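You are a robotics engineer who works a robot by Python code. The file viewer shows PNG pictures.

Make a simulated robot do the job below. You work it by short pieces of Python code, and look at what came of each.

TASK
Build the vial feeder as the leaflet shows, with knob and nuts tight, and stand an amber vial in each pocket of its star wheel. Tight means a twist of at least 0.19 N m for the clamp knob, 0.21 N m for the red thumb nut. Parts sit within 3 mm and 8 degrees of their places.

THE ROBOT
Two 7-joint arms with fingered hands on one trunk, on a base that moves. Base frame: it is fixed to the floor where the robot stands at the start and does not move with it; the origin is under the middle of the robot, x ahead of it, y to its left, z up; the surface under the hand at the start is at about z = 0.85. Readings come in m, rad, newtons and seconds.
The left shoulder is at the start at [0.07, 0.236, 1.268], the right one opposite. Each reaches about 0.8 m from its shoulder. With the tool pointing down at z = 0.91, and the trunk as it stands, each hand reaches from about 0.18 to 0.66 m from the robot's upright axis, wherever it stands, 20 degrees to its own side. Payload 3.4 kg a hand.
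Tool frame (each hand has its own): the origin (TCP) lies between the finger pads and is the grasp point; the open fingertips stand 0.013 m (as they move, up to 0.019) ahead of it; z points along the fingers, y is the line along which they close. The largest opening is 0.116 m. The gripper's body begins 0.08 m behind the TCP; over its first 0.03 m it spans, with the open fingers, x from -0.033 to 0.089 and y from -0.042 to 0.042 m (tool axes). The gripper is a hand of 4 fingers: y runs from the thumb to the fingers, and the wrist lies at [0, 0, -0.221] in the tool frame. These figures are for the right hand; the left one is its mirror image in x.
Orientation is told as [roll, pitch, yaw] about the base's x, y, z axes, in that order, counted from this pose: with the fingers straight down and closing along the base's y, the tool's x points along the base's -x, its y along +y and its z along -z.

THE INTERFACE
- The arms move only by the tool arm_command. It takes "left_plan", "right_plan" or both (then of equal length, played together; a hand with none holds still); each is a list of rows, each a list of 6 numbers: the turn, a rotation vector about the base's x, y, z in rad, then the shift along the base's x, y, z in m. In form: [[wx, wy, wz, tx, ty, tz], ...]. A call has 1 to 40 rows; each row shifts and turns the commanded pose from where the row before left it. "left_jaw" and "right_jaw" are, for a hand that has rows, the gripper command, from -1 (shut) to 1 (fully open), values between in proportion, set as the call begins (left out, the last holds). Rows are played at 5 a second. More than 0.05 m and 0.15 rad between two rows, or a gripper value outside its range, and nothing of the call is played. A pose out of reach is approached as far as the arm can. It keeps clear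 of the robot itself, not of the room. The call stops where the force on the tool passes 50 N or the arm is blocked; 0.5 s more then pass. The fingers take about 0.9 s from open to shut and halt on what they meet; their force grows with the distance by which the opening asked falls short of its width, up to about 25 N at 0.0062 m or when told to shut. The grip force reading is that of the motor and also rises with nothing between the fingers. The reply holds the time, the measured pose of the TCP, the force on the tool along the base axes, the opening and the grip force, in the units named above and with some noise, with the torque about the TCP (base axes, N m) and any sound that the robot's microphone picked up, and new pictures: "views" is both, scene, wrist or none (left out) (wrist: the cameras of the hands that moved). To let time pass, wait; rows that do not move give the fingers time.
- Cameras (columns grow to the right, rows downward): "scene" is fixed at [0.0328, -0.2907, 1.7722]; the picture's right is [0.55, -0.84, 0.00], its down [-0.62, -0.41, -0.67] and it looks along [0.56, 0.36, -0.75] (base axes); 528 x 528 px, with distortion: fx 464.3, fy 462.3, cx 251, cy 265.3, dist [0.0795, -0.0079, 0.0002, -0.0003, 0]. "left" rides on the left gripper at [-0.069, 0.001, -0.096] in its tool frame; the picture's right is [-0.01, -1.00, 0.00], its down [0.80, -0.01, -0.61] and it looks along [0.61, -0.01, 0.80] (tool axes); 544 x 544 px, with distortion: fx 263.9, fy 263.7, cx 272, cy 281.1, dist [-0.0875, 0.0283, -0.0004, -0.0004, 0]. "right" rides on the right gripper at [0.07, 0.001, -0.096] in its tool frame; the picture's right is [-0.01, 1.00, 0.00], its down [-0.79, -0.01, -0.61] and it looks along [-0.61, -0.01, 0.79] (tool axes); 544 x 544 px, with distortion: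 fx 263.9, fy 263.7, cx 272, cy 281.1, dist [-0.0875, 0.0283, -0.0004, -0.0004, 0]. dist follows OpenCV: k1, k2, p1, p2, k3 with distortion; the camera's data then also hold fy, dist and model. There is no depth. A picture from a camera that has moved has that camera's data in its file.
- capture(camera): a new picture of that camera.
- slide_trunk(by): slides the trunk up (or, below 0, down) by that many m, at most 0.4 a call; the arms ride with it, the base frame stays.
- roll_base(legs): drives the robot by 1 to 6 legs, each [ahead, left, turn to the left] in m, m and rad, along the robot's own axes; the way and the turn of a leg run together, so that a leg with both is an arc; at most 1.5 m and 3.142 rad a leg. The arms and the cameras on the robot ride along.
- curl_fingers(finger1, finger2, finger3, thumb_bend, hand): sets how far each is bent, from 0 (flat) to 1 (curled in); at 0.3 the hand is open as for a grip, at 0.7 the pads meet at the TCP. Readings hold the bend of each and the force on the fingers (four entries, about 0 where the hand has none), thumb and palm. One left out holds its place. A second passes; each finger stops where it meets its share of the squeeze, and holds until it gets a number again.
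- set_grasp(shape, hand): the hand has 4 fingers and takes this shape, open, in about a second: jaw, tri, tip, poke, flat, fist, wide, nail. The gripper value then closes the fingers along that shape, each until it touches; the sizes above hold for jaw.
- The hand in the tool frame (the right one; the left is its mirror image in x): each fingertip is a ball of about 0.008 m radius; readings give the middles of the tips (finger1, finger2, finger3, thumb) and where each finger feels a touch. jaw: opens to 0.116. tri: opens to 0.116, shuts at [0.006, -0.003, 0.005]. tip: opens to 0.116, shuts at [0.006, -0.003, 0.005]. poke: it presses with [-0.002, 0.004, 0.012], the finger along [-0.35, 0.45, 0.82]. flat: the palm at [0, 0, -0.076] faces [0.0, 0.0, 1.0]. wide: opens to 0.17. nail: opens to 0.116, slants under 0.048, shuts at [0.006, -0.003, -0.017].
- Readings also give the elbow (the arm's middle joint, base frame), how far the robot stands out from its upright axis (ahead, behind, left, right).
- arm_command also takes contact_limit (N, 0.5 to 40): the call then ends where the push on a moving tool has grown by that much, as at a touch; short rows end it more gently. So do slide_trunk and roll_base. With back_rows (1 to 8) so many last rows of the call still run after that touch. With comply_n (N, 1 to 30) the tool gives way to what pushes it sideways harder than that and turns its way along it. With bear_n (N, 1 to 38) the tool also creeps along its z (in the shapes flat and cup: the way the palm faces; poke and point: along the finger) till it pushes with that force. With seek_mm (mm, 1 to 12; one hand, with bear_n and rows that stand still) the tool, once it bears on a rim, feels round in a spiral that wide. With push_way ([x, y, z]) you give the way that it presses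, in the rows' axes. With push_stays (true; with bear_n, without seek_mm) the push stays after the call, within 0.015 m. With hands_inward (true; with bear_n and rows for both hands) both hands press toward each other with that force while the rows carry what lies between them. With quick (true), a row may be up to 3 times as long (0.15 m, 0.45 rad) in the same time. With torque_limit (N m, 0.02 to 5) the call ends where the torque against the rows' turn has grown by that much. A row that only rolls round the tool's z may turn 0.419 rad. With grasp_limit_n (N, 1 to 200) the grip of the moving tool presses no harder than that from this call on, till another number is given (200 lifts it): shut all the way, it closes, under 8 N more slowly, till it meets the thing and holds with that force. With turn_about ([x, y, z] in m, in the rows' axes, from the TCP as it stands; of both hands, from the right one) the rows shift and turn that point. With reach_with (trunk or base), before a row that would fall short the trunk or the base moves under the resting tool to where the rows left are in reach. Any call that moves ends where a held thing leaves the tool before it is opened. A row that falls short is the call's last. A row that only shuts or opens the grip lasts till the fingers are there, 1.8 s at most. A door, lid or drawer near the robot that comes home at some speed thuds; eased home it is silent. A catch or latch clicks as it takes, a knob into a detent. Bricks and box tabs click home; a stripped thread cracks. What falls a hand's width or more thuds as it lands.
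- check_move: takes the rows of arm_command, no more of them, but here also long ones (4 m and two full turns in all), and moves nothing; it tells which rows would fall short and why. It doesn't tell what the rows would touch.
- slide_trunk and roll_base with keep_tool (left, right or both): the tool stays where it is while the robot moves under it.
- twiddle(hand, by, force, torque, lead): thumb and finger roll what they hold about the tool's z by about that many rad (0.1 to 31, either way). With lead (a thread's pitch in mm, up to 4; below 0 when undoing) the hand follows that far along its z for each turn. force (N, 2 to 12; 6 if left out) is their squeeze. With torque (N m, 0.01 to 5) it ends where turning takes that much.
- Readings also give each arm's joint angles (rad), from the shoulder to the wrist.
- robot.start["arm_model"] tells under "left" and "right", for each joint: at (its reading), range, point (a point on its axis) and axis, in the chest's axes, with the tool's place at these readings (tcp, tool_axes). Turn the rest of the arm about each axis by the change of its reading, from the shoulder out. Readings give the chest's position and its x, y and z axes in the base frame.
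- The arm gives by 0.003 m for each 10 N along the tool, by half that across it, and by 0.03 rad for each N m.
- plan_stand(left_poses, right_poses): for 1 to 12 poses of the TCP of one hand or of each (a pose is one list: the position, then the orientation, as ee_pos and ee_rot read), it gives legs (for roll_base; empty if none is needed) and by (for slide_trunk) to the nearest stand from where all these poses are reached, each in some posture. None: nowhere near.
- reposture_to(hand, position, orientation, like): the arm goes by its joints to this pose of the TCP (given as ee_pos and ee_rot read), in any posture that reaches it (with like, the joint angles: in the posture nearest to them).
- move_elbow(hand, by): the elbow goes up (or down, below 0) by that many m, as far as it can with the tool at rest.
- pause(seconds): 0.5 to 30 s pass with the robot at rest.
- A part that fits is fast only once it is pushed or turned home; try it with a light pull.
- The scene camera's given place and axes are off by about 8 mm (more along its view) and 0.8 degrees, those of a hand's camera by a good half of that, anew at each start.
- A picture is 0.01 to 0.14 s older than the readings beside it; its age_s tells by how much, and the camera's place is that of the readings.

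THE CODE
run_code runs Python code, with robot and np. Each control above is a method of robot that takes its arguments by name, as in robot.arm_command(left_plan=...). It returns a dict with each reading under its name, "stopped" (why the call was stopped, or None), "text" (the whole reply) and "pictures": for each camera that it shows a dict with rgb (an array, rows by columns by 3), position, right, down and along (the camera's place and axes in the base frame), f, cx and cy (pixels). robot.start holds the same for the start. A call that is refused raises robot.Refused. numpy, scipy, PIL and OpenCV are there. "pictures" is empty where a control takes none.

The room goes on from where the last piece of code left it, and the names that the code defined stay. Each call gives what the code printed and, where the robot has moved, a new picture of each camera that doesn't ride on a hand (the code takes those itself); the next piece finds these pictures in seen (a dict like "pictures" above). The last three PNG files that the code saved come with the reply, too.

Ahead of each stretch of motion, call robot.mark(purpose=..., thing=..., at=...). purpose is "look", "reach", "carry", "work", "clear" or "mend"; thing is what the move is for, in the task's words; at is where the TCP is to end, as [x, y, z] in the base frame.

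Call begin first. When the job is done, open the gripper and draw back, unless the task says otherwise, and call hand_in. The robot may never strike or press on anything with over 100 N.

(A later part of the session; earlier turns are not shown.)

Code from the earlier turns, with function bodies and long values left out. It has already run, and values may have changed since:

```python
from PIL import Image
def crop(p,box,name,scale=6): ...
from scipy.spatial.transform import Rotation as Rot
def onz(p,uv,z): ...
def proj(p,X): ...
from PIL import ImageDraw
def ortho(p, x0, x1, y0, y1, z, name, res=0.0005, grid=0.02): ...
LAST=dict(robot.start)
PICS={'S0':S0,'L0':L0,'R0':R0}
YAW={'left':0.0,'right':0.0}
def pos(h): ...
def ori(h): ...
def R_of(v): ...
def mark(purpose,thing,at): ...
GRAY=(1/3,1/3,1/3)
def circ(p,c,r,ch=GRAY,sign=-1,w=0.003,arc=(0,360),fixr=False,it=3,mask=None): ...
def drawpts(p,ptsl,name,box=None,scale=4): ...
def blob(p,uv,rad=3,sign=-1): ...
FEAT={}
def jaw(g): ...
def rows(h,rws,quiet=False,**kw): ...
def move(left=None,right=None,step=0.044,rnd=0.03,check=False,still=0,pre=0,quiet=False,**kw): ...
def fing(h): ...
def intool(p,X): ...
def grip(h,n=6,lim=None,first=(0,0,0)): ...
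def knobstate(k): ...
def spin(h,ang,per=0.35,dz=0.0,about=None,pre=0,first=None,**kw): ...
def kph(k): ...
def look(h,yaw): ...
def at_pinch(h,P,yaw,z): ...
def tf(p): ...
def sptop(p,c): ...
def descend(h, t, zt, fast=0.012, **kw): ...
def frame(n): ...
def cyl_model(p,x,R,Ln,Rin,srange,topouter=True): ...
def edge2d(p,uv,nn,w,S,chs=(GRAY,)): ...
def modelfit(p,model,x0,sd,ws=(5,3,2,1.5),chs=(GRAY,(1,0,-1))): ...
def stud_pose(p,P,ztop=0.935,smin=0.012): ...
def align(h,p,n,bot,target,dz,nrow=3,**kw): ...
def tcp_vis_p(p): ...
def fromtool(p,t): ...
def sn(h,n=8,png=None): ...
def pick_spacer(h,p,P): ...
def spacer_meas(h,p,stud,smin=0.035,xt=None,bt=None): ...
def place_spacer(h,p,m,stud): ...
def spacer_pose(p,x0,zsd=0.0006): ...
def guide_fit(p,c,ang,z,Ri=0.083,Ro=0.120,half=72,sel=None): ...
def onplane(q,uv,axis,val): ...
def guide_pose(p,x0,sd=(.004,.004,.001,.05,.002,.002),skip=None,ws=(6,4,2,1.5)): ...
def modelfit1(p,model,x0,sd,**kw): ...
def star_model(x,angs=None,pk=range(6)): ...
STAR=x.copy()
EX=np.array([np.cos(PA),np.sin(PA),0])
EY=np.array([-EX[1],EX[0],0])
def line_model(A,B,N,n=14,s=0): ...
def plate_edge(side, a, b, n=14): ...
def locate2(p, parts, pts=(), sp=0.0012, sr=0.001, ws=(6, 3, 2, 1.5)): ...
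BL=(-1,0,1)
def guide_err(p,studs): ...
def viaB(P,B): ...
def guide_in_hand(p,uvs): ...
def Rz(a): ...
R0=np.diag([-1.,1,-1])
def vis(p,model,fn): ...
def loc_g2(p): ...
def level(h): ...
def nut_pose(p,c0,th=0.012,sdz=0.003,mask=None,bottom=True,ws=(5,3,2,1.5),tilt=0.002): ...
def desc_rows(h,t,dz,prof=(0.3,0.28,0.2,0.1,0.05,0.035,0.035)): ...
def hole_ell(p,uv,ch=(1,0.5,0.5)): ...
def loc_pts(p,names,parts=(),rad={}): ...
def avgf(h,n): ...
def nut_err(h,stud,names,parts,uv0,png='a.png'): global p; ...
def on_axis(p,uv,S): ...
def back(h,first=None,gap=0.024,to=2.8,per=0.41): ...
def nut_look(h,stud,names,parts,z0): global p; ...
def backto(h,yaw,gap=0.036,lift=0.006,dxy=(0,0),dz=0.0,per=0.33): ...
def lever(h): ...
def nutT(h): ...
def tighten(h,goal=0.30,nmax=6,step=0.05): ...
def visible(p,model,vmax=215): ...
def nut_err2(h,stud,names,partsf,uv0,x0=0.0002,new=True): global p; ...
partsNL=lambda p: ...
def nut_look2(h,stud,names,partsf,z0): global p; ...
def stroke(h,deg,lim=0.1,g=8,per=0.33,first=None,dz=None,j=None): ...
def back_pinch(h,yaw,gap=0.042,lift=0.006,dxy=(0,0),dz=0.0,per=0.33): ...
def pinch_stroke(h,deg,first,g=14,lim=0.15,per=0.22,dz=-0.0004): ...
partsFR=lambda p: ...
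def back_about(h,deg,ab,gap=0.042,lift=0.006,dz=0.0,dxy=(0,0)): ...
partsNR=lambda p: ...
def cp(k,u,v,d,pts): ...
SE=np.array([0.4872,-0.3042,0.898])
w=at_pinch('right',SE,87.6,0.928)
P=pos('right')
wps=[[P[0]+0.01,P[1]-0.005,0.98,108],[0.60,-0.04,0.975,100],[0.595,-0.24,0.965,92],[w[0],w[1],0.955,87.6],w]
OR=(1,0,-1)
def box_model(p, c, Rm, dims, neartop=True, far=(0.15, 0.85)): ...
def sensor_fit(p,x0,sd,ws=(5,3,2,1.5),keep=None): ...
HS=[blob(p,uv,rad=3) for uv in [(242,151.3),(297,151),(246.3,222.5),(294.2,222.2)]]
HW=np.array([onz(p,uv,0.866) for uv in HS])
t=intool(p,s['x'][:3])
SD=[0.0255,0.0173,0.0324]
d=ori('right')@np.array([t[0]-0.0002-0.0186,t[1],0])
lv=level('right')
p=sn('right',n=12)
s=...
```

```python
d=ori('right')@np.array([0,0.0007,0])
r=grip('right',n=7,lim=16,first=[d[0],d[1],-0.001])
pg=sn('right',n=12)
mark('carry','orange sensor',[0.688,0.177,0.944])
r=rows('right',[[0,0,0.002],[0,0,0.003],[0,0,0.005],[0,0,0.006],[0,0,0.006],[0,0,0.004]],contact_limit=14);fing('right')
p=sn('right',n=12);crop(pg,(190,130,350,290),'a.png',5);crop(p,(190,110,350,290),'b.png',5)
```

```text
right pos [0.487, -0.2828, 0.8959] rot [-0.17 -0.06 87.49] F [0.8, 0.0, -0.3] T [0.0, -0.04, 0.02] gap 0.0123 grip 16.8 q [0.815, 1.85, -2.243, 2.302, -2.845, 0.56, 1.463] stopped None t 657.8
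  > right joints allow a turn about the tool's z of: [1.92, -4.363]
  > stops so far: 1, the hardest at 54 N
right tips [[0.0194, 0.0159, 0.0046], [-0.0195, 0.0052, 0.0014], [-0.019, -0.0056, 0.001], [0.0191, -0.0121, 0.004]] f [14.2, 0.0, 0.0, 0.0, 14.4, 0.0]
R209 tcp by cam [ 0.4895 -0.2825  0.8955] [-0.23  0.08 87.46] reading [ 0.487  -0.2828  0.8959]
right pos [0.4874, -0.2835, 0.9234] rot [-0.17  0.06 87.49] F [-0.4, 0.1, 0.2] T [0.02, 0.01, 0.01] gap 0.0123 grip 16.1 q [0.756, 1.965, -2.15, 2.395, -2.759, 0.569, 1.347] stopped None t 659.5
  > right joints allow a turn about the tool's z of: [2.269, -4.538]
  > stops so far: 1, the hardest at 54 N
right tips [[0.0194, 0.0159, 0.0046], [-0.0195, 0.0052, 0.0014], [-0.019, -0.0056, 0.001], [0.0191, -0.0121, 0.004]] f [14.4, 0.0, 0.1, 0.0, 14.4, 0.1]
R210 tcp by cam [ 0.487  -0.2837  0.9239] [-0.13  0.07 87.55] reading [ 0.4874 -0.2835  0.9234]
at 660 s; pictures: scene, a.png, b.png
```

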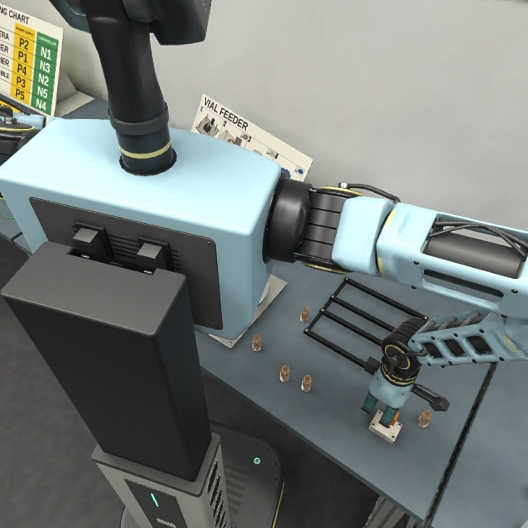

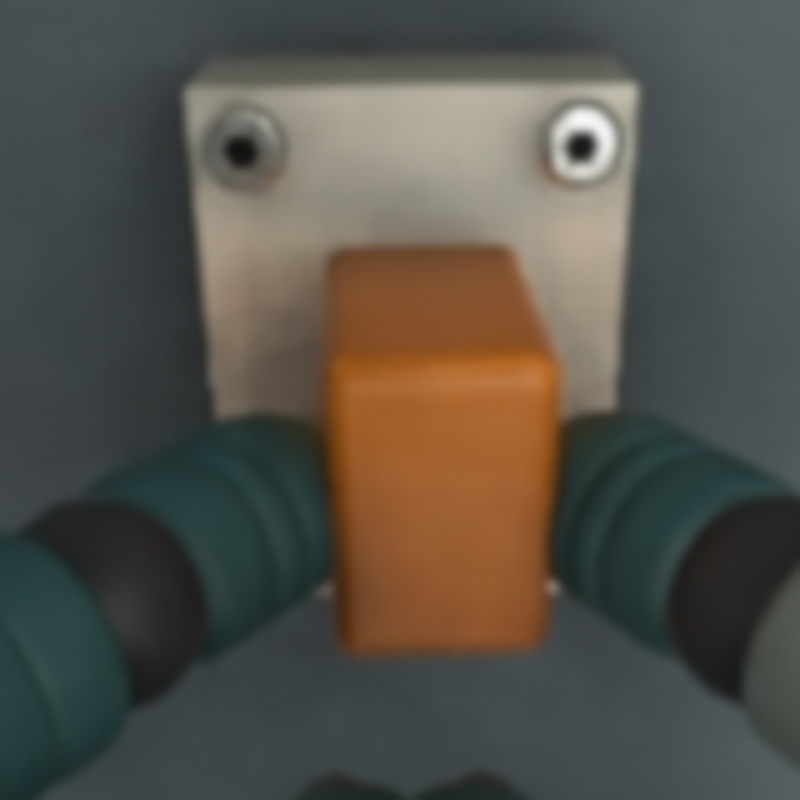

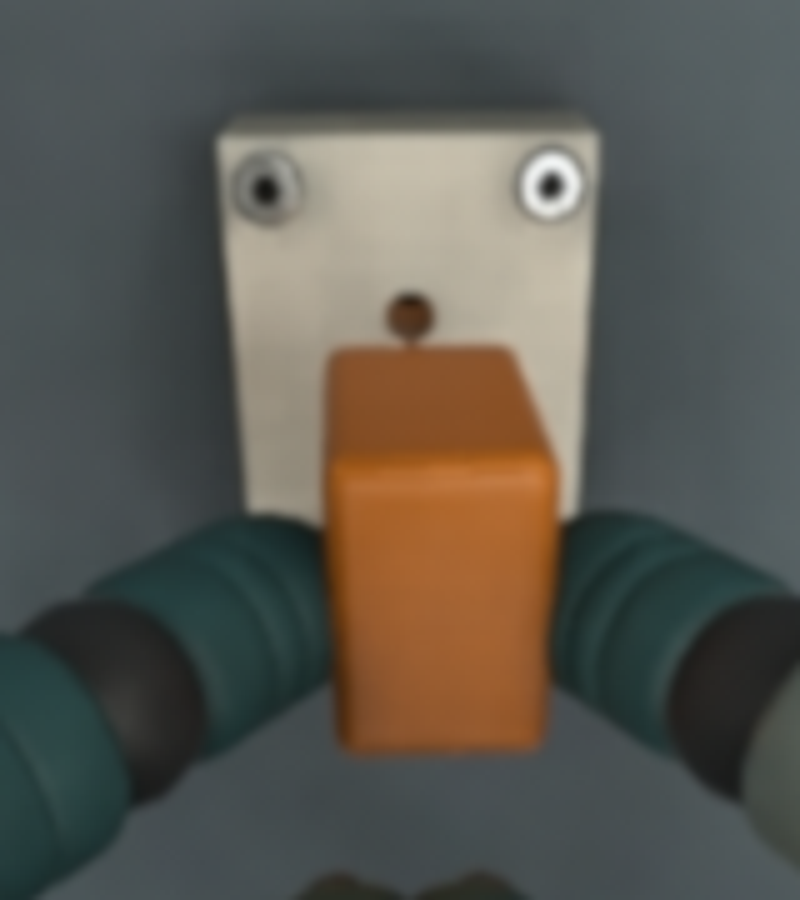

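```python
def sensor_in_hand(p,t_init,rv_init=(0,0),yaw_off=0.0,png='a.png'):
    t0,R_=tcp_vis_p(p);c=t0+R_@np.array(t_init);yaw=np.arctan2(-R_[1,0],-R_[0,0])+yaw_off
    rv=R_@np.array([rv_init[0],rv_init[1],0])
    s=sensor_fit(p,np.r_[c,yaw,rv[0],rv[1],SD],[.003,.003,.001,.03,.05,.05,1e-5,1e-5,1e-5],ws=(4,3,2,1.5),keep=lambda u,v:not(208<v<248))
    n=s['R'][:,2];top=s['x'][:3];bot=top-SD[2]*n
    print('top',intool(p,top),'bottom',intool(p,bot),'n(tool)',R_.T@n,'tilt deg',np.degrees(s['x'][4:6]),'yaw',np.degrees(s['x'][3]),'e',s['e'])
    drawpts(p,[s['M'],s['E']],png,box=(220,160,330,275),scale=8);s['top']=top;s['bot']=bot;s['n']=n
    s['Rt']=R_.T@s['R'];s['tt']=intool(p,top);return s
s=sensor_in_hand(p,(0.0187,0.0025,-0.0012),(0.06,0))
HS2=[blob(p,uv,rad=3) for uv in [(243,147.6),(299.7,146.8)]];hw=np.array([onz(p,uv,0.866) for uv in HS2]);hs=onz(p,blob(p,(271.7,172.7),rad=6),0.866)
ax=hw[0]-hw[1];ax/=np.linalg.norm(ax);ay=np.array([-ax[1],ax[0],0]);print(np.linalg.norm(hw[0]-hw[1]),(hs-hw.mean(0))@ax,(hs-hw.mean(0))@ay-0.0213, circ(p,hs,0.0025,sign=1,w=0.001)['r'])
q=PICS['R190'];print([circ(q,FEAT[k],r,sign=1,w=0.001)['r'] for k,r in [('phS',0.0025),('phB',0.0035)]])
```

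```text
top [ 0.0206  0.0027 -0.0031] bottom [0.0196 0.0014 0.0293] n(tool) [ 0.0324  0.0398 -0.9987] tilt deg [ 1.6772 -2.4841] yaw 87.5906495367863 e 0.03127086672090624
0.030778815347526654 -0.0003204885394894531 -0.008265567757618029 0.0025861468695897883
[np.float64(0.0022239191693917038), np.float64(0.0032382624014112614)]
at 660 s; pictures: a.png
```

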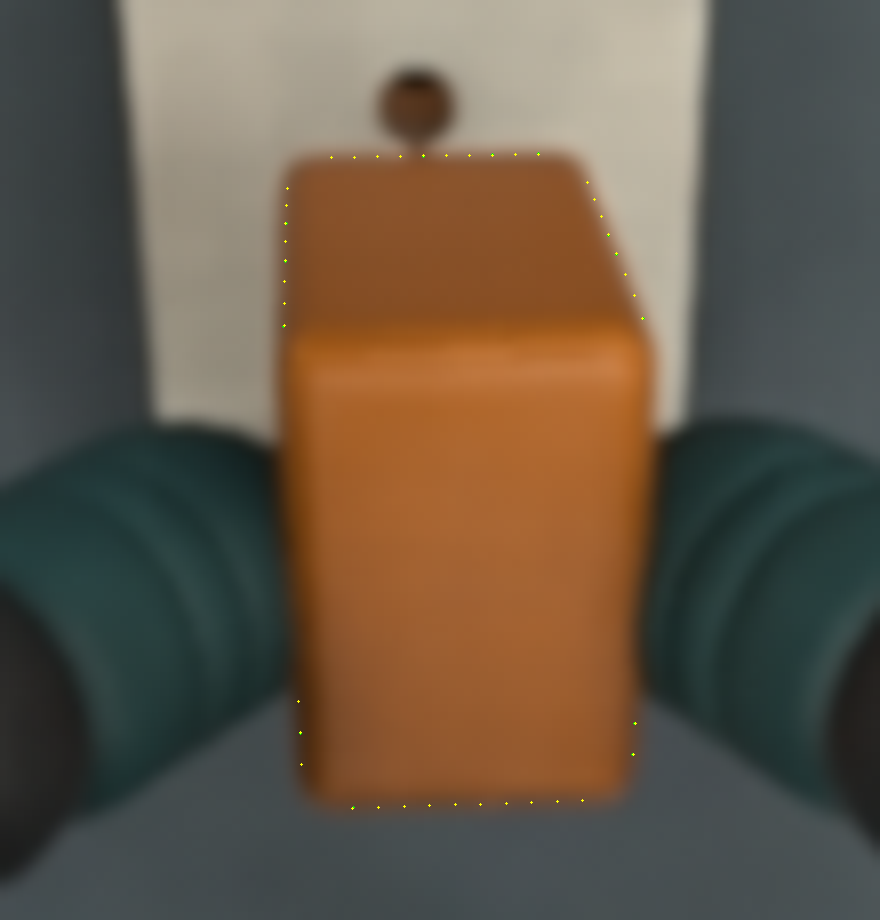

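```python
s0=sensor_in_hand(PICS['R208'],(0.0187,0.0008,-0.0002),(0,0),png='b.png')
s1=sensor_in_hand(PICS['R209'],(0.0187,0.0025,-0.0012),(0.05,0),png='b.png')
def holder_c(q,uvs):
    hw=np.array([onz(q,blob(q,uv,rad=3.5),0.866) for uv in uvs]);ax=hw[0]-hw[1];w=np.linalg.norm(ax);ax/=w;ay=np.array([-ax[1],ax[0],0]);return hw.mean(0)+0.0213*ay,w
for k,uvs in [('R208',[(238.5,161.6),(305.3,161)]),('R209',[(237.7,159.6),(305.7,158.8)])]:
    c,w=holder_c(PICS[k],uvs);print(k,w,intool(PICS[k],c))
```

```text
top [ 0.0193  0.0008 -0.0008] bottom [0.0186 0.0009 0.0316] n(tool) [ 0.0222 -0.0024 -0.9998] tilt deg [ 1.1257 -0.1105] yaw 87.49343774756399 e 0.05807836973571699
top [ 0.0208  0.0027 -0.0034] bottom [0.0196 0.0017 0.029 ] n(tool) [ 0.0368  0.0316 -0.9988] tilt deg [ 1.938 -2.131] yaw 87.79309057520021 e 0.03433652235658645
R208 0.03055906034654252 [0.0187 0.0007 0.0303]
R209 0.03063712014406209 [0.0198 0.0006 0.0295]
at 660 s; pictures: b.png
```

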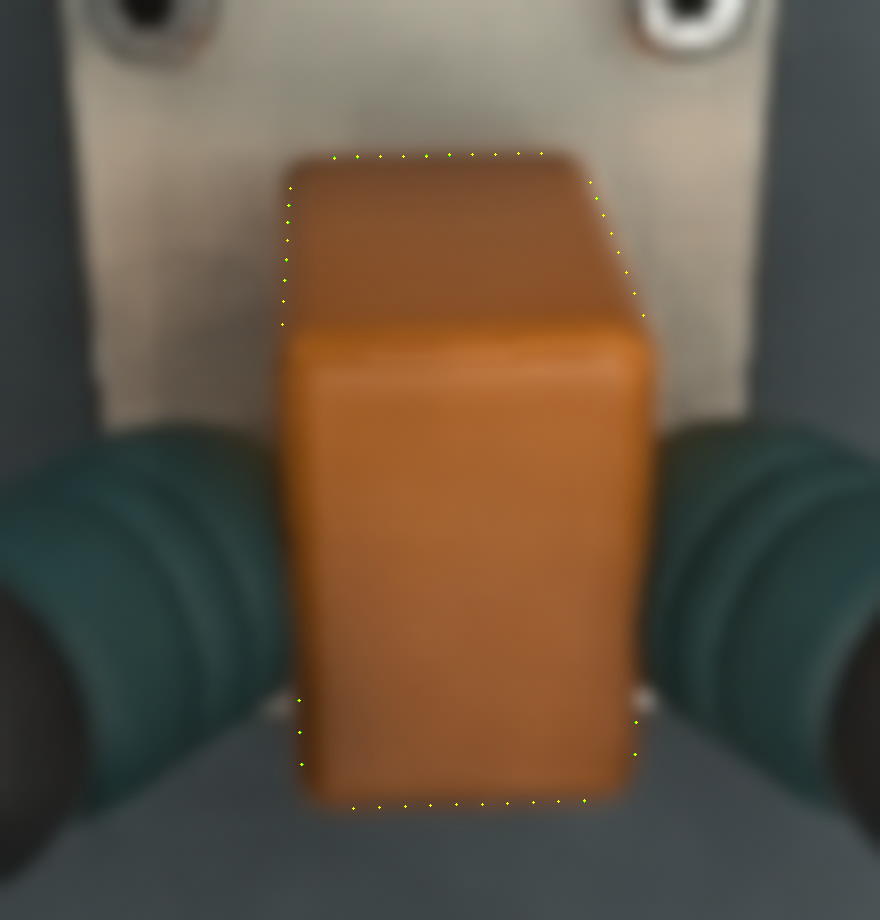

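```python
q=PICS['L147'];im=ortho(q,0.665,0.71,0.13,0.19,0.9133,None,res=0.00006)
def grid_img(im,x0,x1,y0,y1,res,name,gain=1.,step=0.005):
    I=Image.fromarray(np.clip(im*gain,0,255).astype('u1'));D=ImageDraw.Draw(I,'RGBA')
    for gx in np.arange(np.ceil(x0/step)*step,x1,step): r=(x1-gx)/res;D.line([(0,r),(I.width,r)],fill=(255,255,0,70));D.text((2,r),'%.3f'%gx,fill=(255,255,0,255))
    for gy in np.arange(np.ceil(y0/step)*step,y1,step): r=(y1-gy)/res;D.line([(r,0),(r,I.height)],fill=(255,255,0,70));D.text((r+1,2),'%.3f'%gy,fill=(255,255,0,255))
    I.save(name)
grid_img(im.astype(float),0.665,0.71,0.13,0.19,0.00006,'a.png',3)
im=ortho(p,0.462,0.512,-0.335,-0.275,0.866,None,res=0.00006);grid_img(im.astype(float),0.462,0.512,-0.335,-0.275,0.00006,'b.png')
```

```text
at 660 s; pictures: a.png, b.png
```

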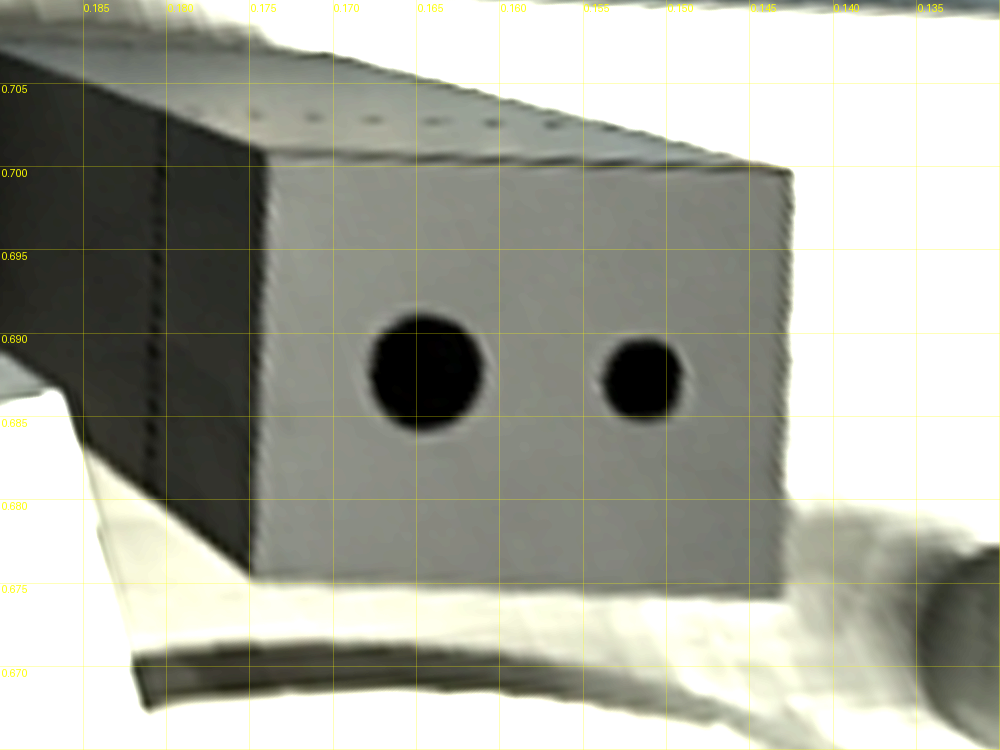

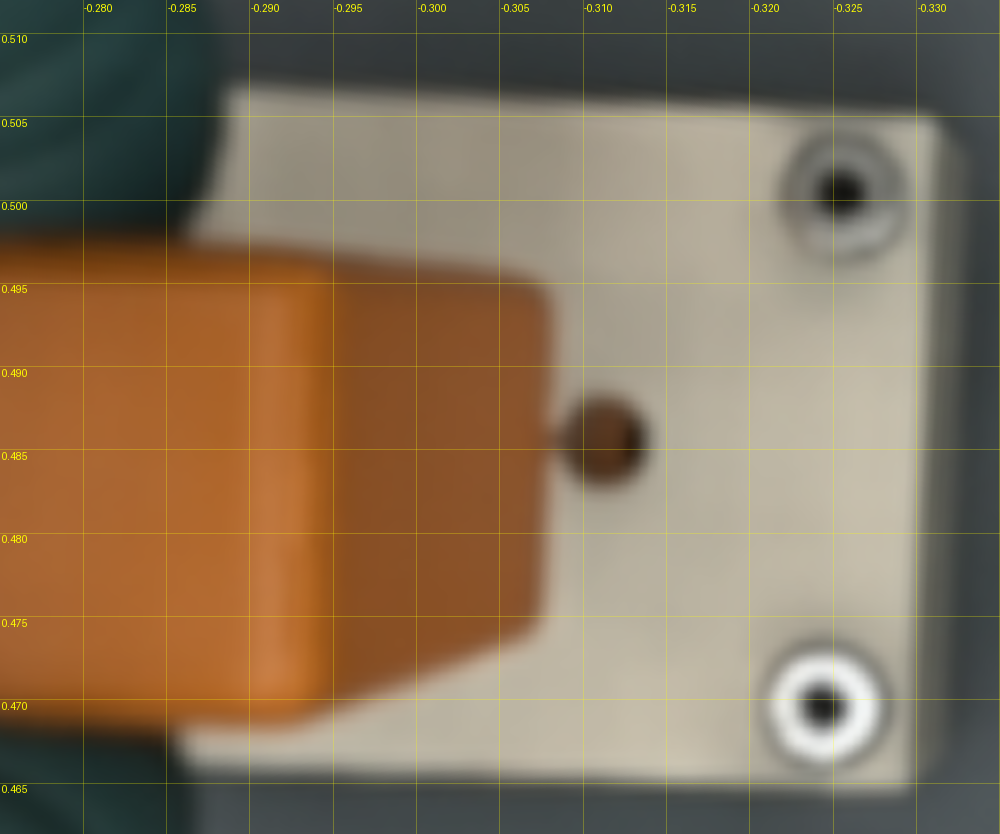

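```python
nT=np.array([0.011,0.038,-1.]);nT/=np.linalg.norm(nT);bT=np.array([0.0197,0.0014,0.0295])
POST=np.array([0.6874,0.1587,0.9133])
Ru=Rz(87.6)@R0;n=Ru@nT;wv=np.cross(n,[0,0,1.]);Rh=Rot.from_rotvec(wv).as_matrix()@Ru;print(np.degrees(wv),Rh@nT)
T=POST-Rh@bT;print(T)
print(np.abs(R_of(np.r_[0,0,0,87.6,wv[0],wv[1]])-Rh).max())
```

```text
[-0.5381  2.2     0.    ] [-0. -0.  1.]
[0.6908 0.1786 0.9425]
1.1102230246251565e-16
at 660 s; pictures: none, as the robot has not moved
```

```python
mark('carry','orange sensor',T)
a,b=wv[:2]
wps=[[0.515,-0.272,0.975,87.6,0,0],[0.655,-0.12,0.99,87.6,a/2,b/2],[0.695,0.09,0.99,87.6,a,b],[T[0],T[1],0.986,87.6,a,b],[T[0],T[1],0.964,87.6,a,b]]
move(right=wps,still=1,rnd=0.03)
p=sn('right',n=12,png='b.png');fing('right')
```

```text
Traceback (most recent call last):
  File "code193", line 4, in <module>
    move(right=wps,still=1,rnd=0.03)
    ~~~~^^^^^^^^^^^^^^^^^^^^^^^^^^^^
  File "code24", line 13, in move
    if 'every row is in reach' not in rc['text'] and not kw.pop('force',False): raise ValueError(rc['text'])
                                                                                ^^^^^^^^^^^^^^^^^^^^^^^^^^^^
ValueError: right hand would fall short: row 3, 4, 5 (row 3: joint 4 at its end (1 is at the shoulder); short by 0.039 m and 0.0 rad; another posture of the arm reaches the last pose; with reach_with the robot looks for a place from which the rows are in reach)
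right fingertips at the last pose, as now bent (base frame): [[0.674, 0.161, 0.96], [0.686, 0.198, 0.962], [0.697, 0.198, 0.962], [0.702, 0.16, 0.959]]
at 660 s; pictures: scene
```

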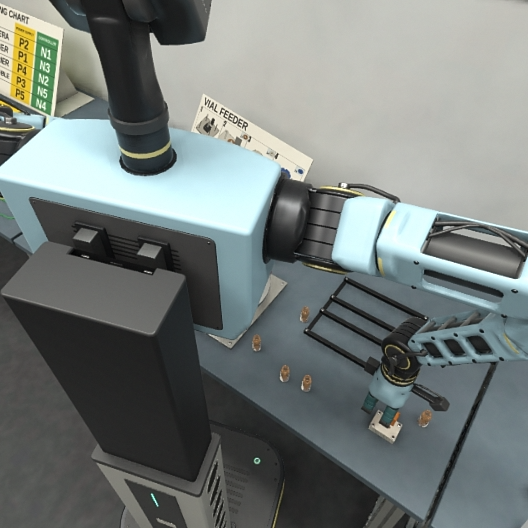

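```python
wps=[[0.53,-0.287,0.948,87.6,0,0],[0.655,-0.2,0.965,87.6,a/3,b/3],[0.70,0.0,0.99,87.6,a,b],[T[0],T[1],0.987,87.6,a,b],[T[0],T[1],0.964,87.6,a,b]]
move(right=wps,still=1,rnd=0.03)
p=sn('right',n=12,png='b.png');fing('right')
```

```text
right pos [0.6908, 0.18, 0.9614] rot [ 2.12  0.29 87.38] F [-0.5, 0.1, 0.5] T [0.02, 0.01, -0.04] gap 0.0109 grip 15.6 q [1.049, 0.264, -1.522, 1.539, -2.039, 1.47, 1.609] stopped None t 664.0
  > right joints allow a turn about the tool's z of: [1.745, -4.538]
  > stops so far: 1, the hardest at 54 N
R211 tcp by cam [0.6922 0.1799 0.9621] [ 2.02  0.33 87.28] reading [0.6908 0.18   0.9614]
right tips [[0.0194, 0.0159, 0.0046], [-0.0195, 0.0052, 0.0014], [-0.019, -0.0056, 0.001], [0.0191, -0.0121, 0.004]] f [14.9, 0.1, 0.0, 0.1, 14.8, 0.1]
at 664 s; pictures: scene, b.png
```

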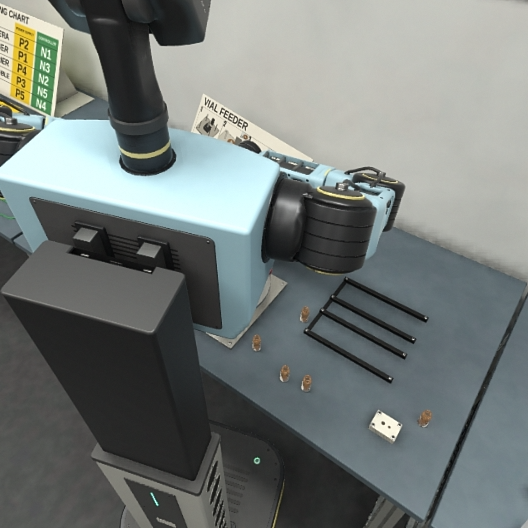

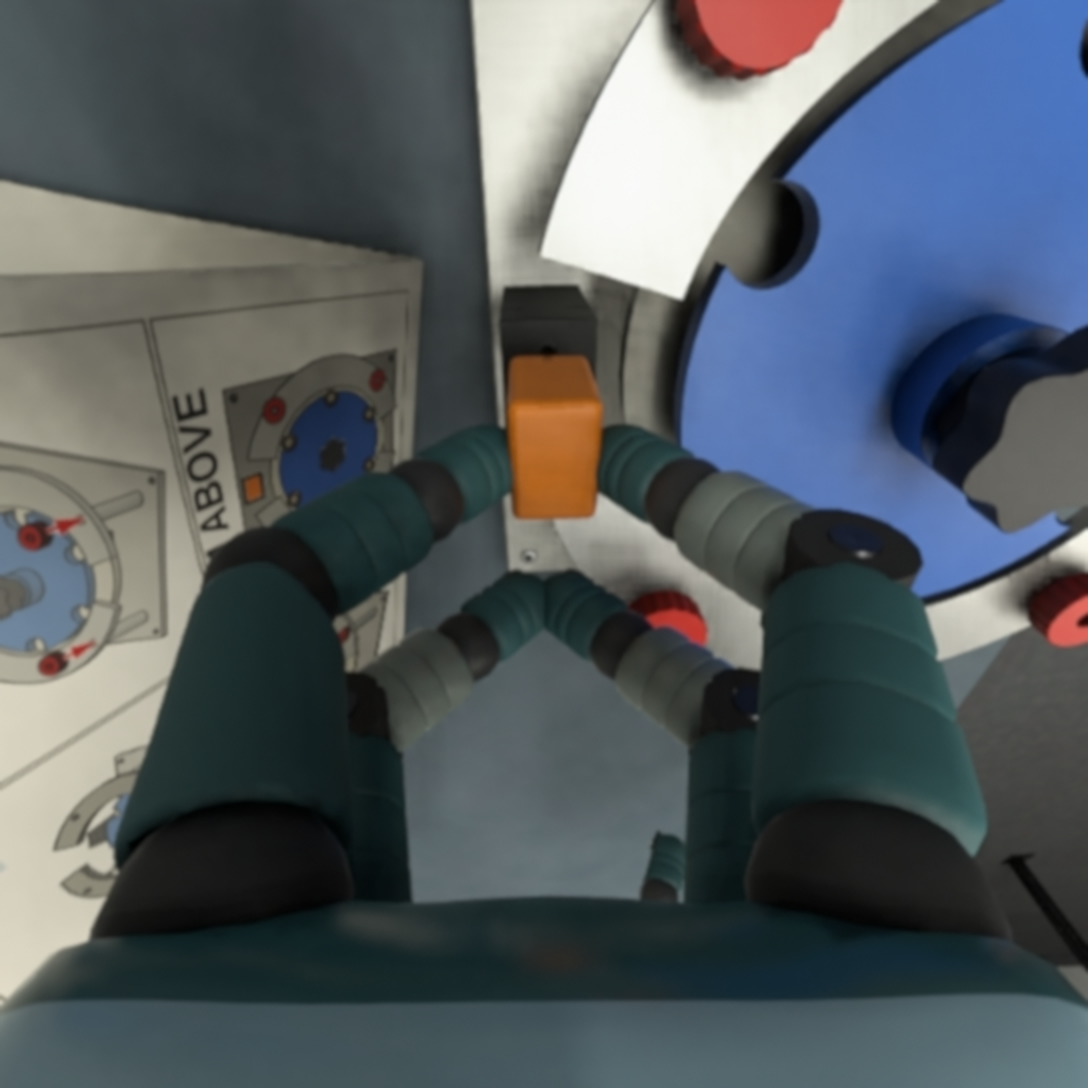

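```python
def post_model():
    C=[];N=[]
    for s_ in np.linspace(-0.012,0.012,8):
        for sg in (1,-1): C.append(POST+sg*0.0129*EX+(s_*0.4-0.0095)*EY);N.append(sg*EX)
    return np.array(C),np.array(N),np.ones(len(C))
def sensor_err():
    global p
    E,U=loc_pts(p,['scFL'],[(visible(p,star_model(STAR,(345,40),pk=[4]),240),BL),(plate_edge('F',-0.07,0.0),GRAY),(post_model(),GRAY)])
    s=sensor_in_hand(p,(0.0200,0.0027,-0.0025),(0.04,0),png='b.png')
    t0,R_=tcp_vis_p(p);nt=R_.T@s['n']-[0.022,0,0];n=R_@nt;n/=np.linalg.norm(n);bot=s['bot'];tip=bot-0.012*n
    print('tilt',np.degrees(n[:2]),'bottom err',POST-bot,'tip err',POST-tip,'yaw err',87.6-np.degrees(s['x'][3]))
    a=s['R'][:,0];rg=np.c_[np.cos(np.linspace(0,6.28,20)),np.sin(np.linspace(0,6.28,20)),np.zeros(20)]
    drawpts(p,[E,U,proj(p,FEAT['phS']+0.00255*rg),proj(p,tip-0.0073*a)],'a.png',box=(225,60,425,290),scale=5);return POST-tip,n,s
e,n,s=sensor_err()
```

```text
locate2 [-0.25 -0.39  1.16 -0.51 -0.32  0.59] n 60 res 0.08 [ 0.8 -0.8] tcp [0.6919 0.1795 0.9632]
top [ 0.0219  0.0023 -0.0038] bottom [0.0205 0.0014 0.0286] n(tool) [ 0.0424  0.0299 -0.9987] tilt deg [2.0835 0.1918] yaw 87.50720503248948 e 0.09189829237910176
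tilt [ 0.251  -0.8245] bottom err [-0.0012 -0.0002 -0.0215] tip err [-0.0011 -0.0004 -0.0095] yaw err 0.09279496751051397
at 664 s; pictures: b.png, a.png
```

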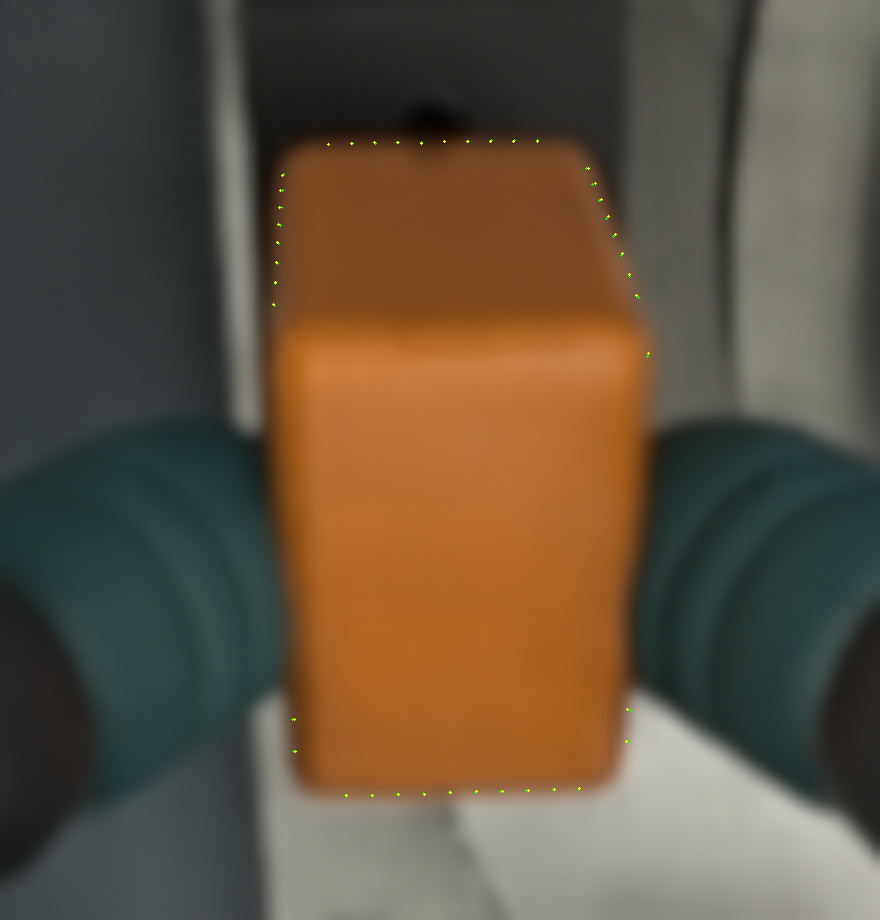

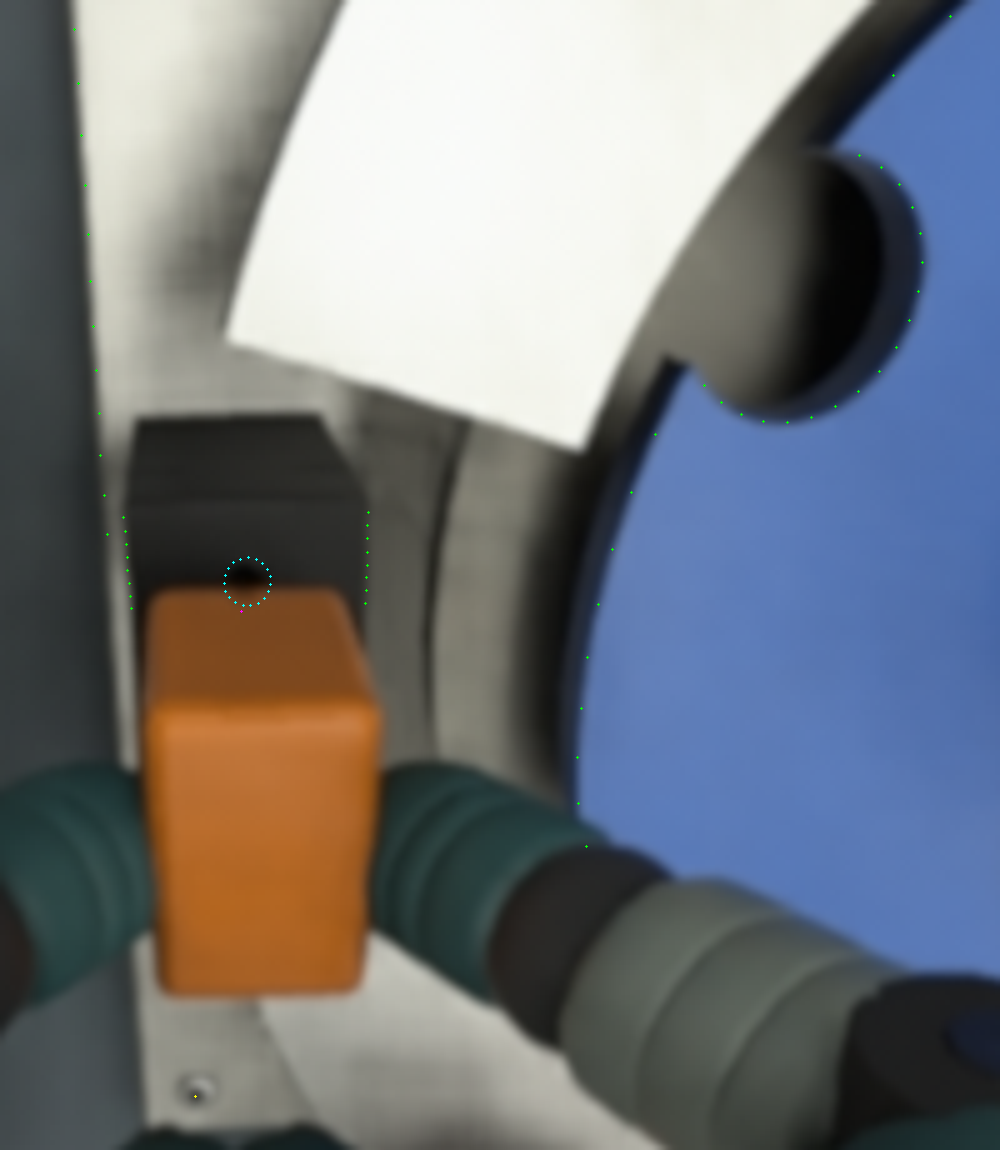

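```python
r=rows('right',[[-0.0009,-0.0003,-0.004],[0,0,-0.002]])
p=sn('right',n=12);e,n,s=sensor_err()
```

```text
right pos [0.6896, 0.1792, 0.9571] rot [ 2.12  0.29 87.38] F [0.7, -0.2, 0.4] T [0.07, 0.02, 0.03] gap 0.0109 grip 16.3 q [1.04, 0.264, -1.529, 1.532, -2.046, 1.459, 1.607] stopped None t 665.1
  > right joints allow a turn about the tool's z of: [1.745, -4.712]
  > stops so far: 1, the hardest at 54 N
R212 tcp by cam [0.6917 0.1791 0.9573] [ 2.12  0.34 87.34] reading [0.6896 0.1792 0.9571]
locate2 [-0.15 -0.28  1.11 -0.49 -0.64  0.93] n 59 res 0.11 [ 0.7 -1. ] tcp [0.6915 0.1788 0.9583]
top [ 0.0219  0.0023 -0.0038] bottom [0.0206 0.0014 0.0285] n(tool) [ 0.0422  0.0288 -0.9987] tilt deg [2.0675 0.3325] yaw 87.6085847761902 e 0.07103875902525966
tilt [ 0.39   -0.8084] bottom err [-0.0007  0.0006 -0.0167] tip err [-0.0007  0.0004 -0.0047] yaw err -0.00858477619020448
at 665 s; pictures: scene, b.png, a.png
```

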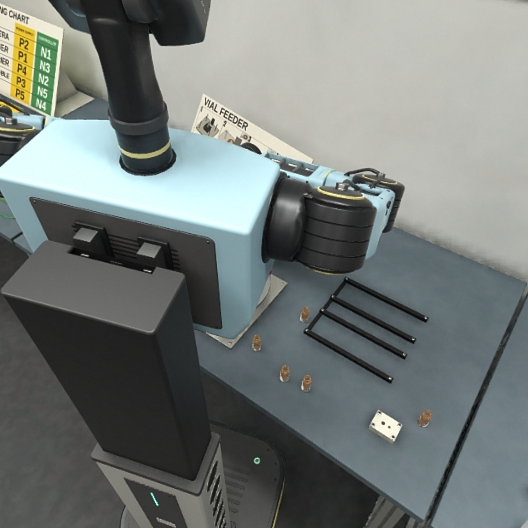

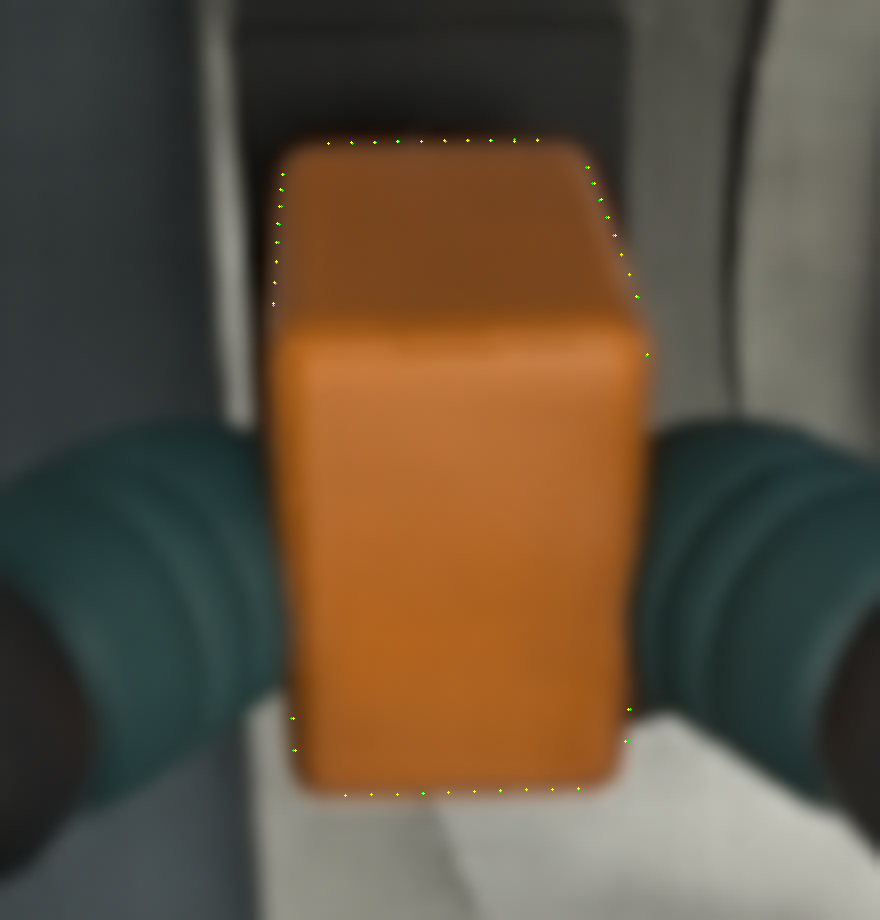

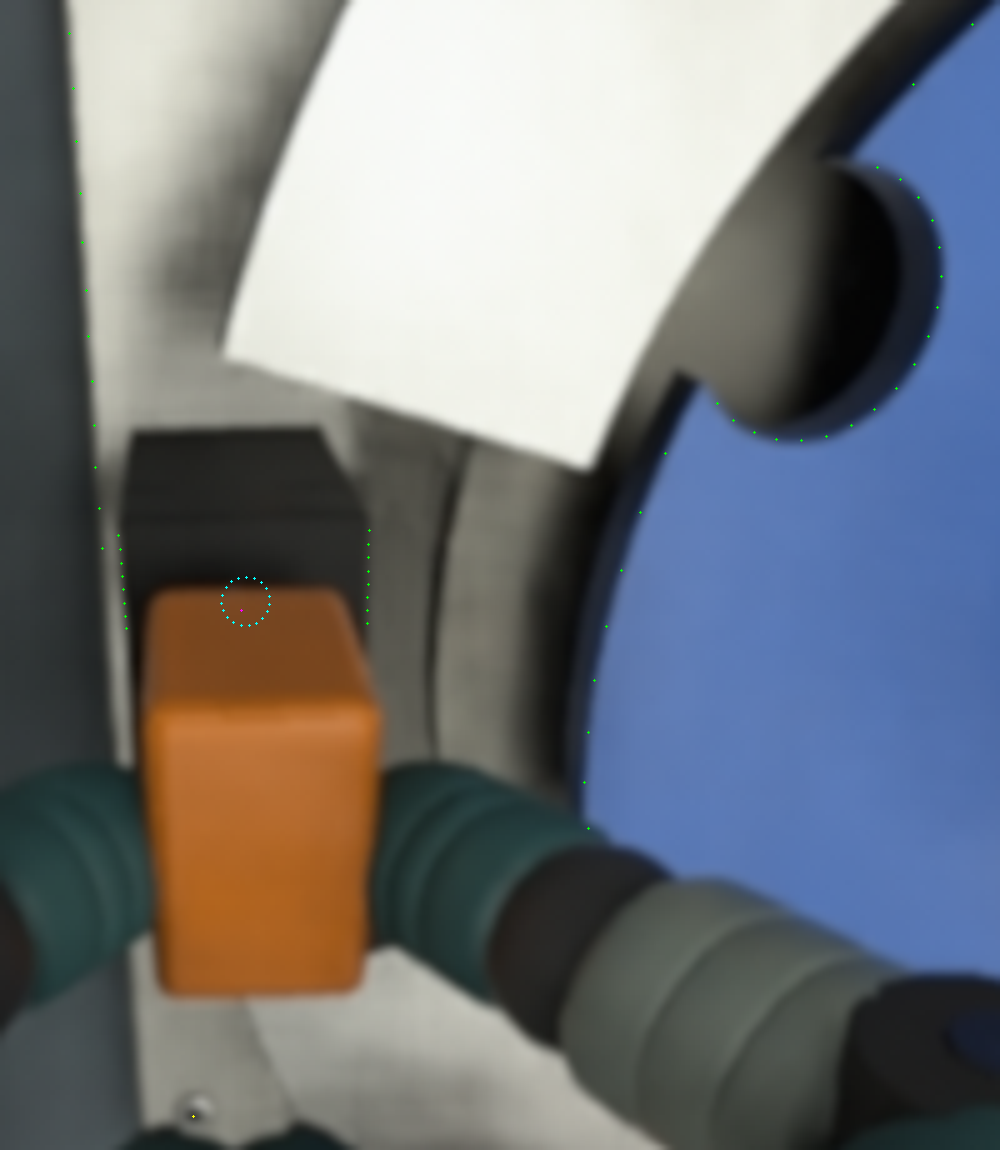

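```python
r=rows('right',[[-0.0006,0.0003,-0.001],[0,0,-0.002],[0,0,-0.002],[0,0,-0.003],[0,0,-0.003],[0,0,-0.003],[0,0,-0.002],[0,0,-0.001]],contact_limit=4);fing('right')
p=sn('right',n=12);e,n,s=sensor_err()
```

```text
right pos [0.6897, 0.1791, 0.9486] rot [ 2.23  0.4  87.43] F [0.0, -0.1, -2.9] T [0.08, -0.03, 0.01] gap 0.0109 grip 16.5 q [1.03, 0.253, -1.538, 1.513, -2.054, 1.445, 1.602] stopped stopped in row 6 (right hand): the force on the tool changed by as much as was asked; the commanded pose now lies on the row's line, as far along as the tool got t 666.9
  > right joints allow a turn about the tool's z of: [1.745, -4.712]
  > stops so far: 1, the hardest at 54 N
  > stopped in row 6 (right hand): the force on the tool changed by as much as was asked; the commanded pose now lies on the row's line, as far along as the tool got
right tips [[0.0194, 0.0159, 0.0046], [-0.0195, 0.0052, 0.0014], [-0.019, -0.0056, 0.001], [0.0191, -0.0121, 0.004]] f [14.2, 0.0, 0.1, 0.0, 14.3, 0.0]
R213 tcp by cam [0.6906 0.1782 0.9477] [ 2.09  0.51 87.46] reading [0.6897 0.1791 0.9486]
locate2 [ 0.08  0.87  1.36 -0.13 -0.64 -0.07] n 58 res 0.11 [-4.2 -2.3] tcp [0.6908 0.1791 0.949 ]
top [ 0.0223  0.0021 -0.0045] bottom [0.0209 0.0013 0.0278] n(tool) [ 0.0431  0.0264 -0.9987] tilt deg [1.9807 0.4521] yaw 87.88862878294992 e 0.12600579709801576
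tilt [ 0.5082 -0.7216] bottom err [-0.0002  0.0006 -0.0082] tip err [-0.0001  0.0005  0.0038] yaw err -0.2886287829499281
at 667 s; pictures: scene, b.png, a.png
```

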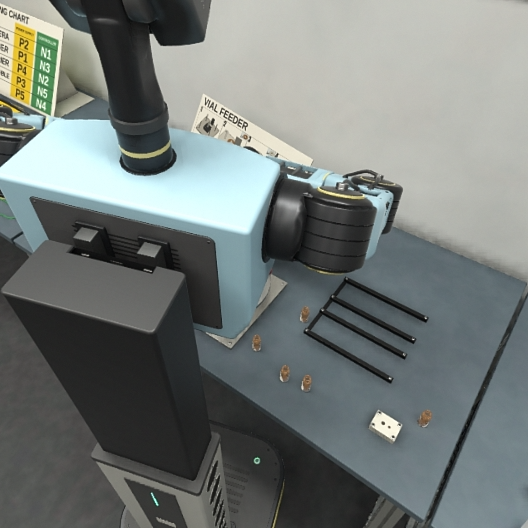

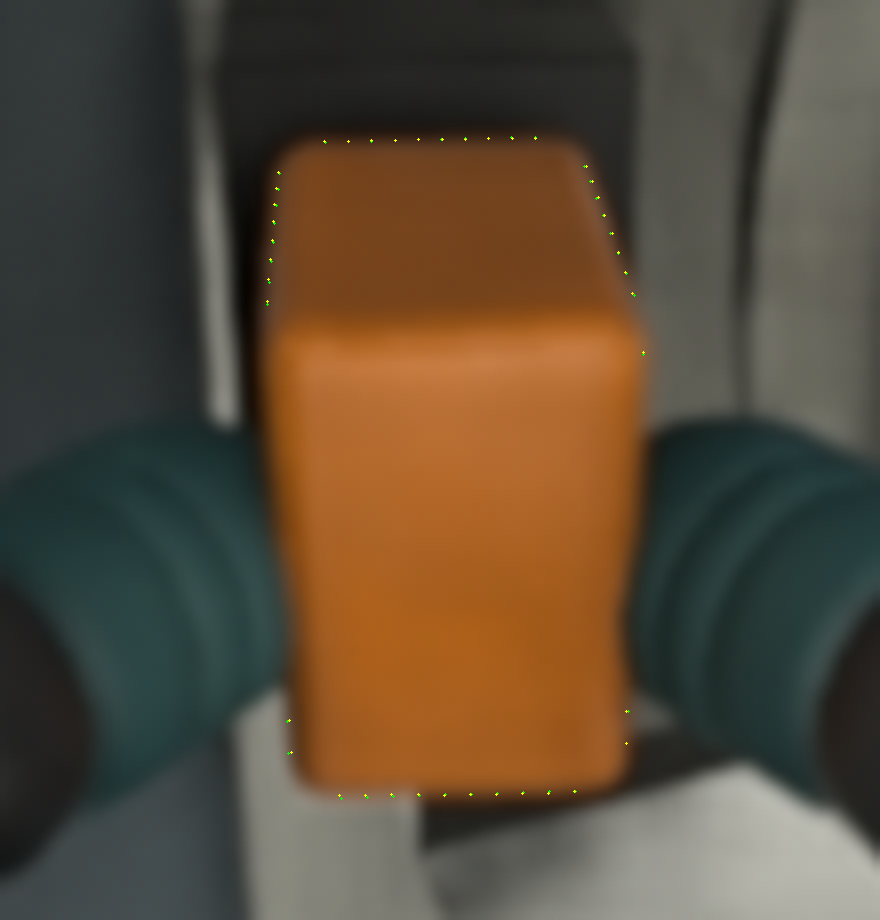

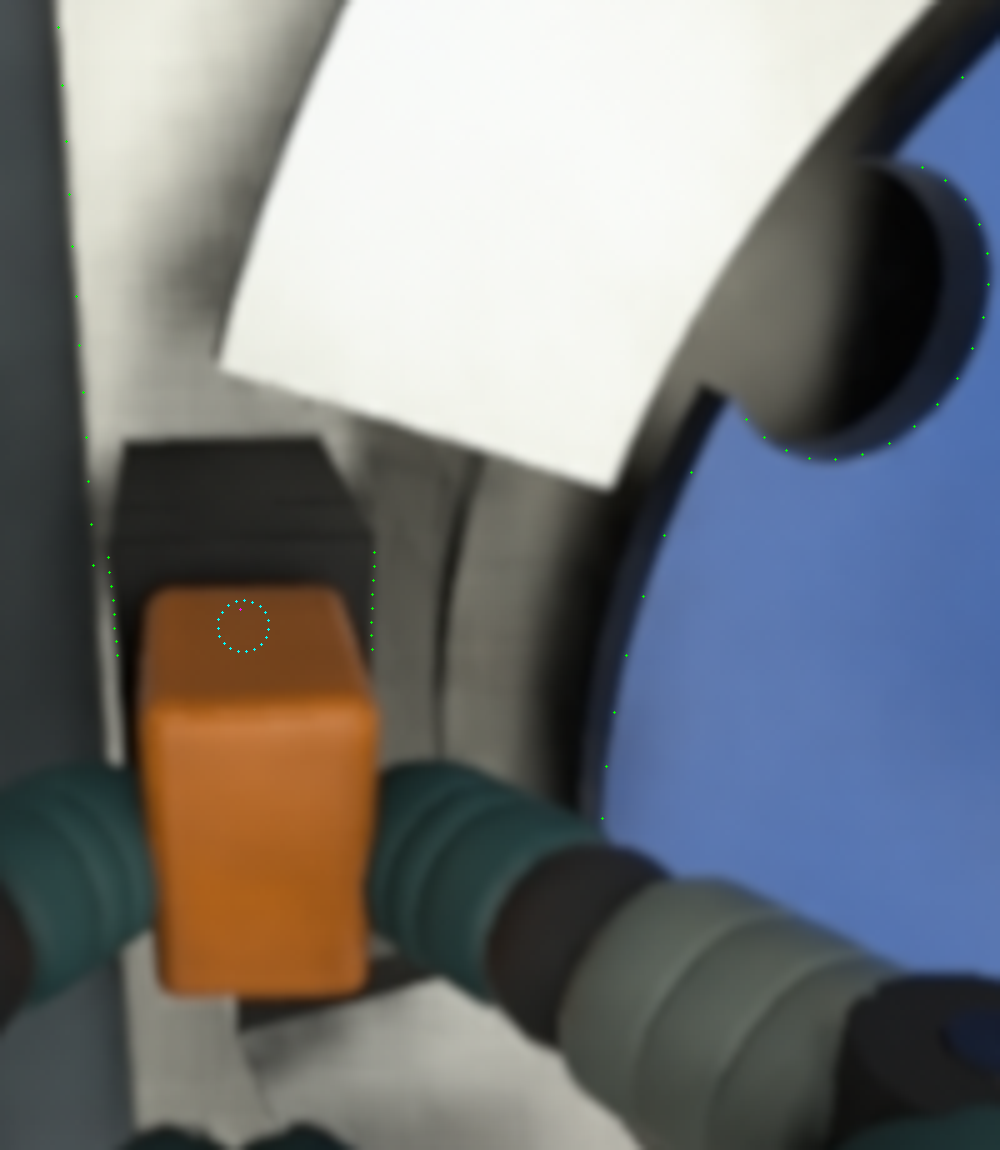

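```python
mark('work','orange sensor',[0.6905,0.179,0.943])
r=rows('right',[[0,0,-0.002]]*6+[[0,0,-0.001]],contact_limit=18,grasp_limit_n=22,jaw=-1);fing('right')
p=sn('right',n=12);e,n,s=sensor_err()
```

```text
right pos [0.6898, 0.1801, 0.941] rot [ 2.06  0.74 87.43] F [0.8, 0.0, 11.0] T [-0.23, 0.04, 0.02] gap 0.0114 grip 21.6 q [1.021, 0.239, -1.546, 1.48, -2.061, 1.435, 1.59] stopped None t 668.6
  > right joints allow a turn about the tool's z of: [1.745, -4.538]
  > heard: snap
  > stops so far: 1, the hardest at 54 N
right tips [[0.0194, 0.0159, 0.0046], [-0.0195, 0.0052, 0.0014], [-0.0193, -0.005, 0.0007], [0.0184, -0.0121, 0.0033]] f [23.5, 0.0, 0.0, 0.0, 24.4, 0.0]
R214 tcp by cam [0.6901 0.1799 0.9404] [ 2.1   0.85 87.54] reading [0.6898 0.1801 0.941 ]
locate2 [ 0.12 -0.25  2.12  0.48 -1.19  0.66] n 58 res 0.12 [-8.1  1.2] tcp [0.6903 0.1797 0.9425]
top [ 0.0225  0.0023 -0.0057] bottom [0.021  0.0011 0.0266] n(tool) [ 0.0473  0.0363 -0.9982] tilt deg [ 1.8829 -0.1344] yaw 87.84021817629797 e 0.12298209496259783
tilt [-0.0811 -0.6238] bottom err [ 0.0001  0.0002 -0.003 ] tip err [0.     0.0001 0.009 ] yaw err -0.24021817629797226
at 669 s; pictures: scene, b.png, a.png
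```

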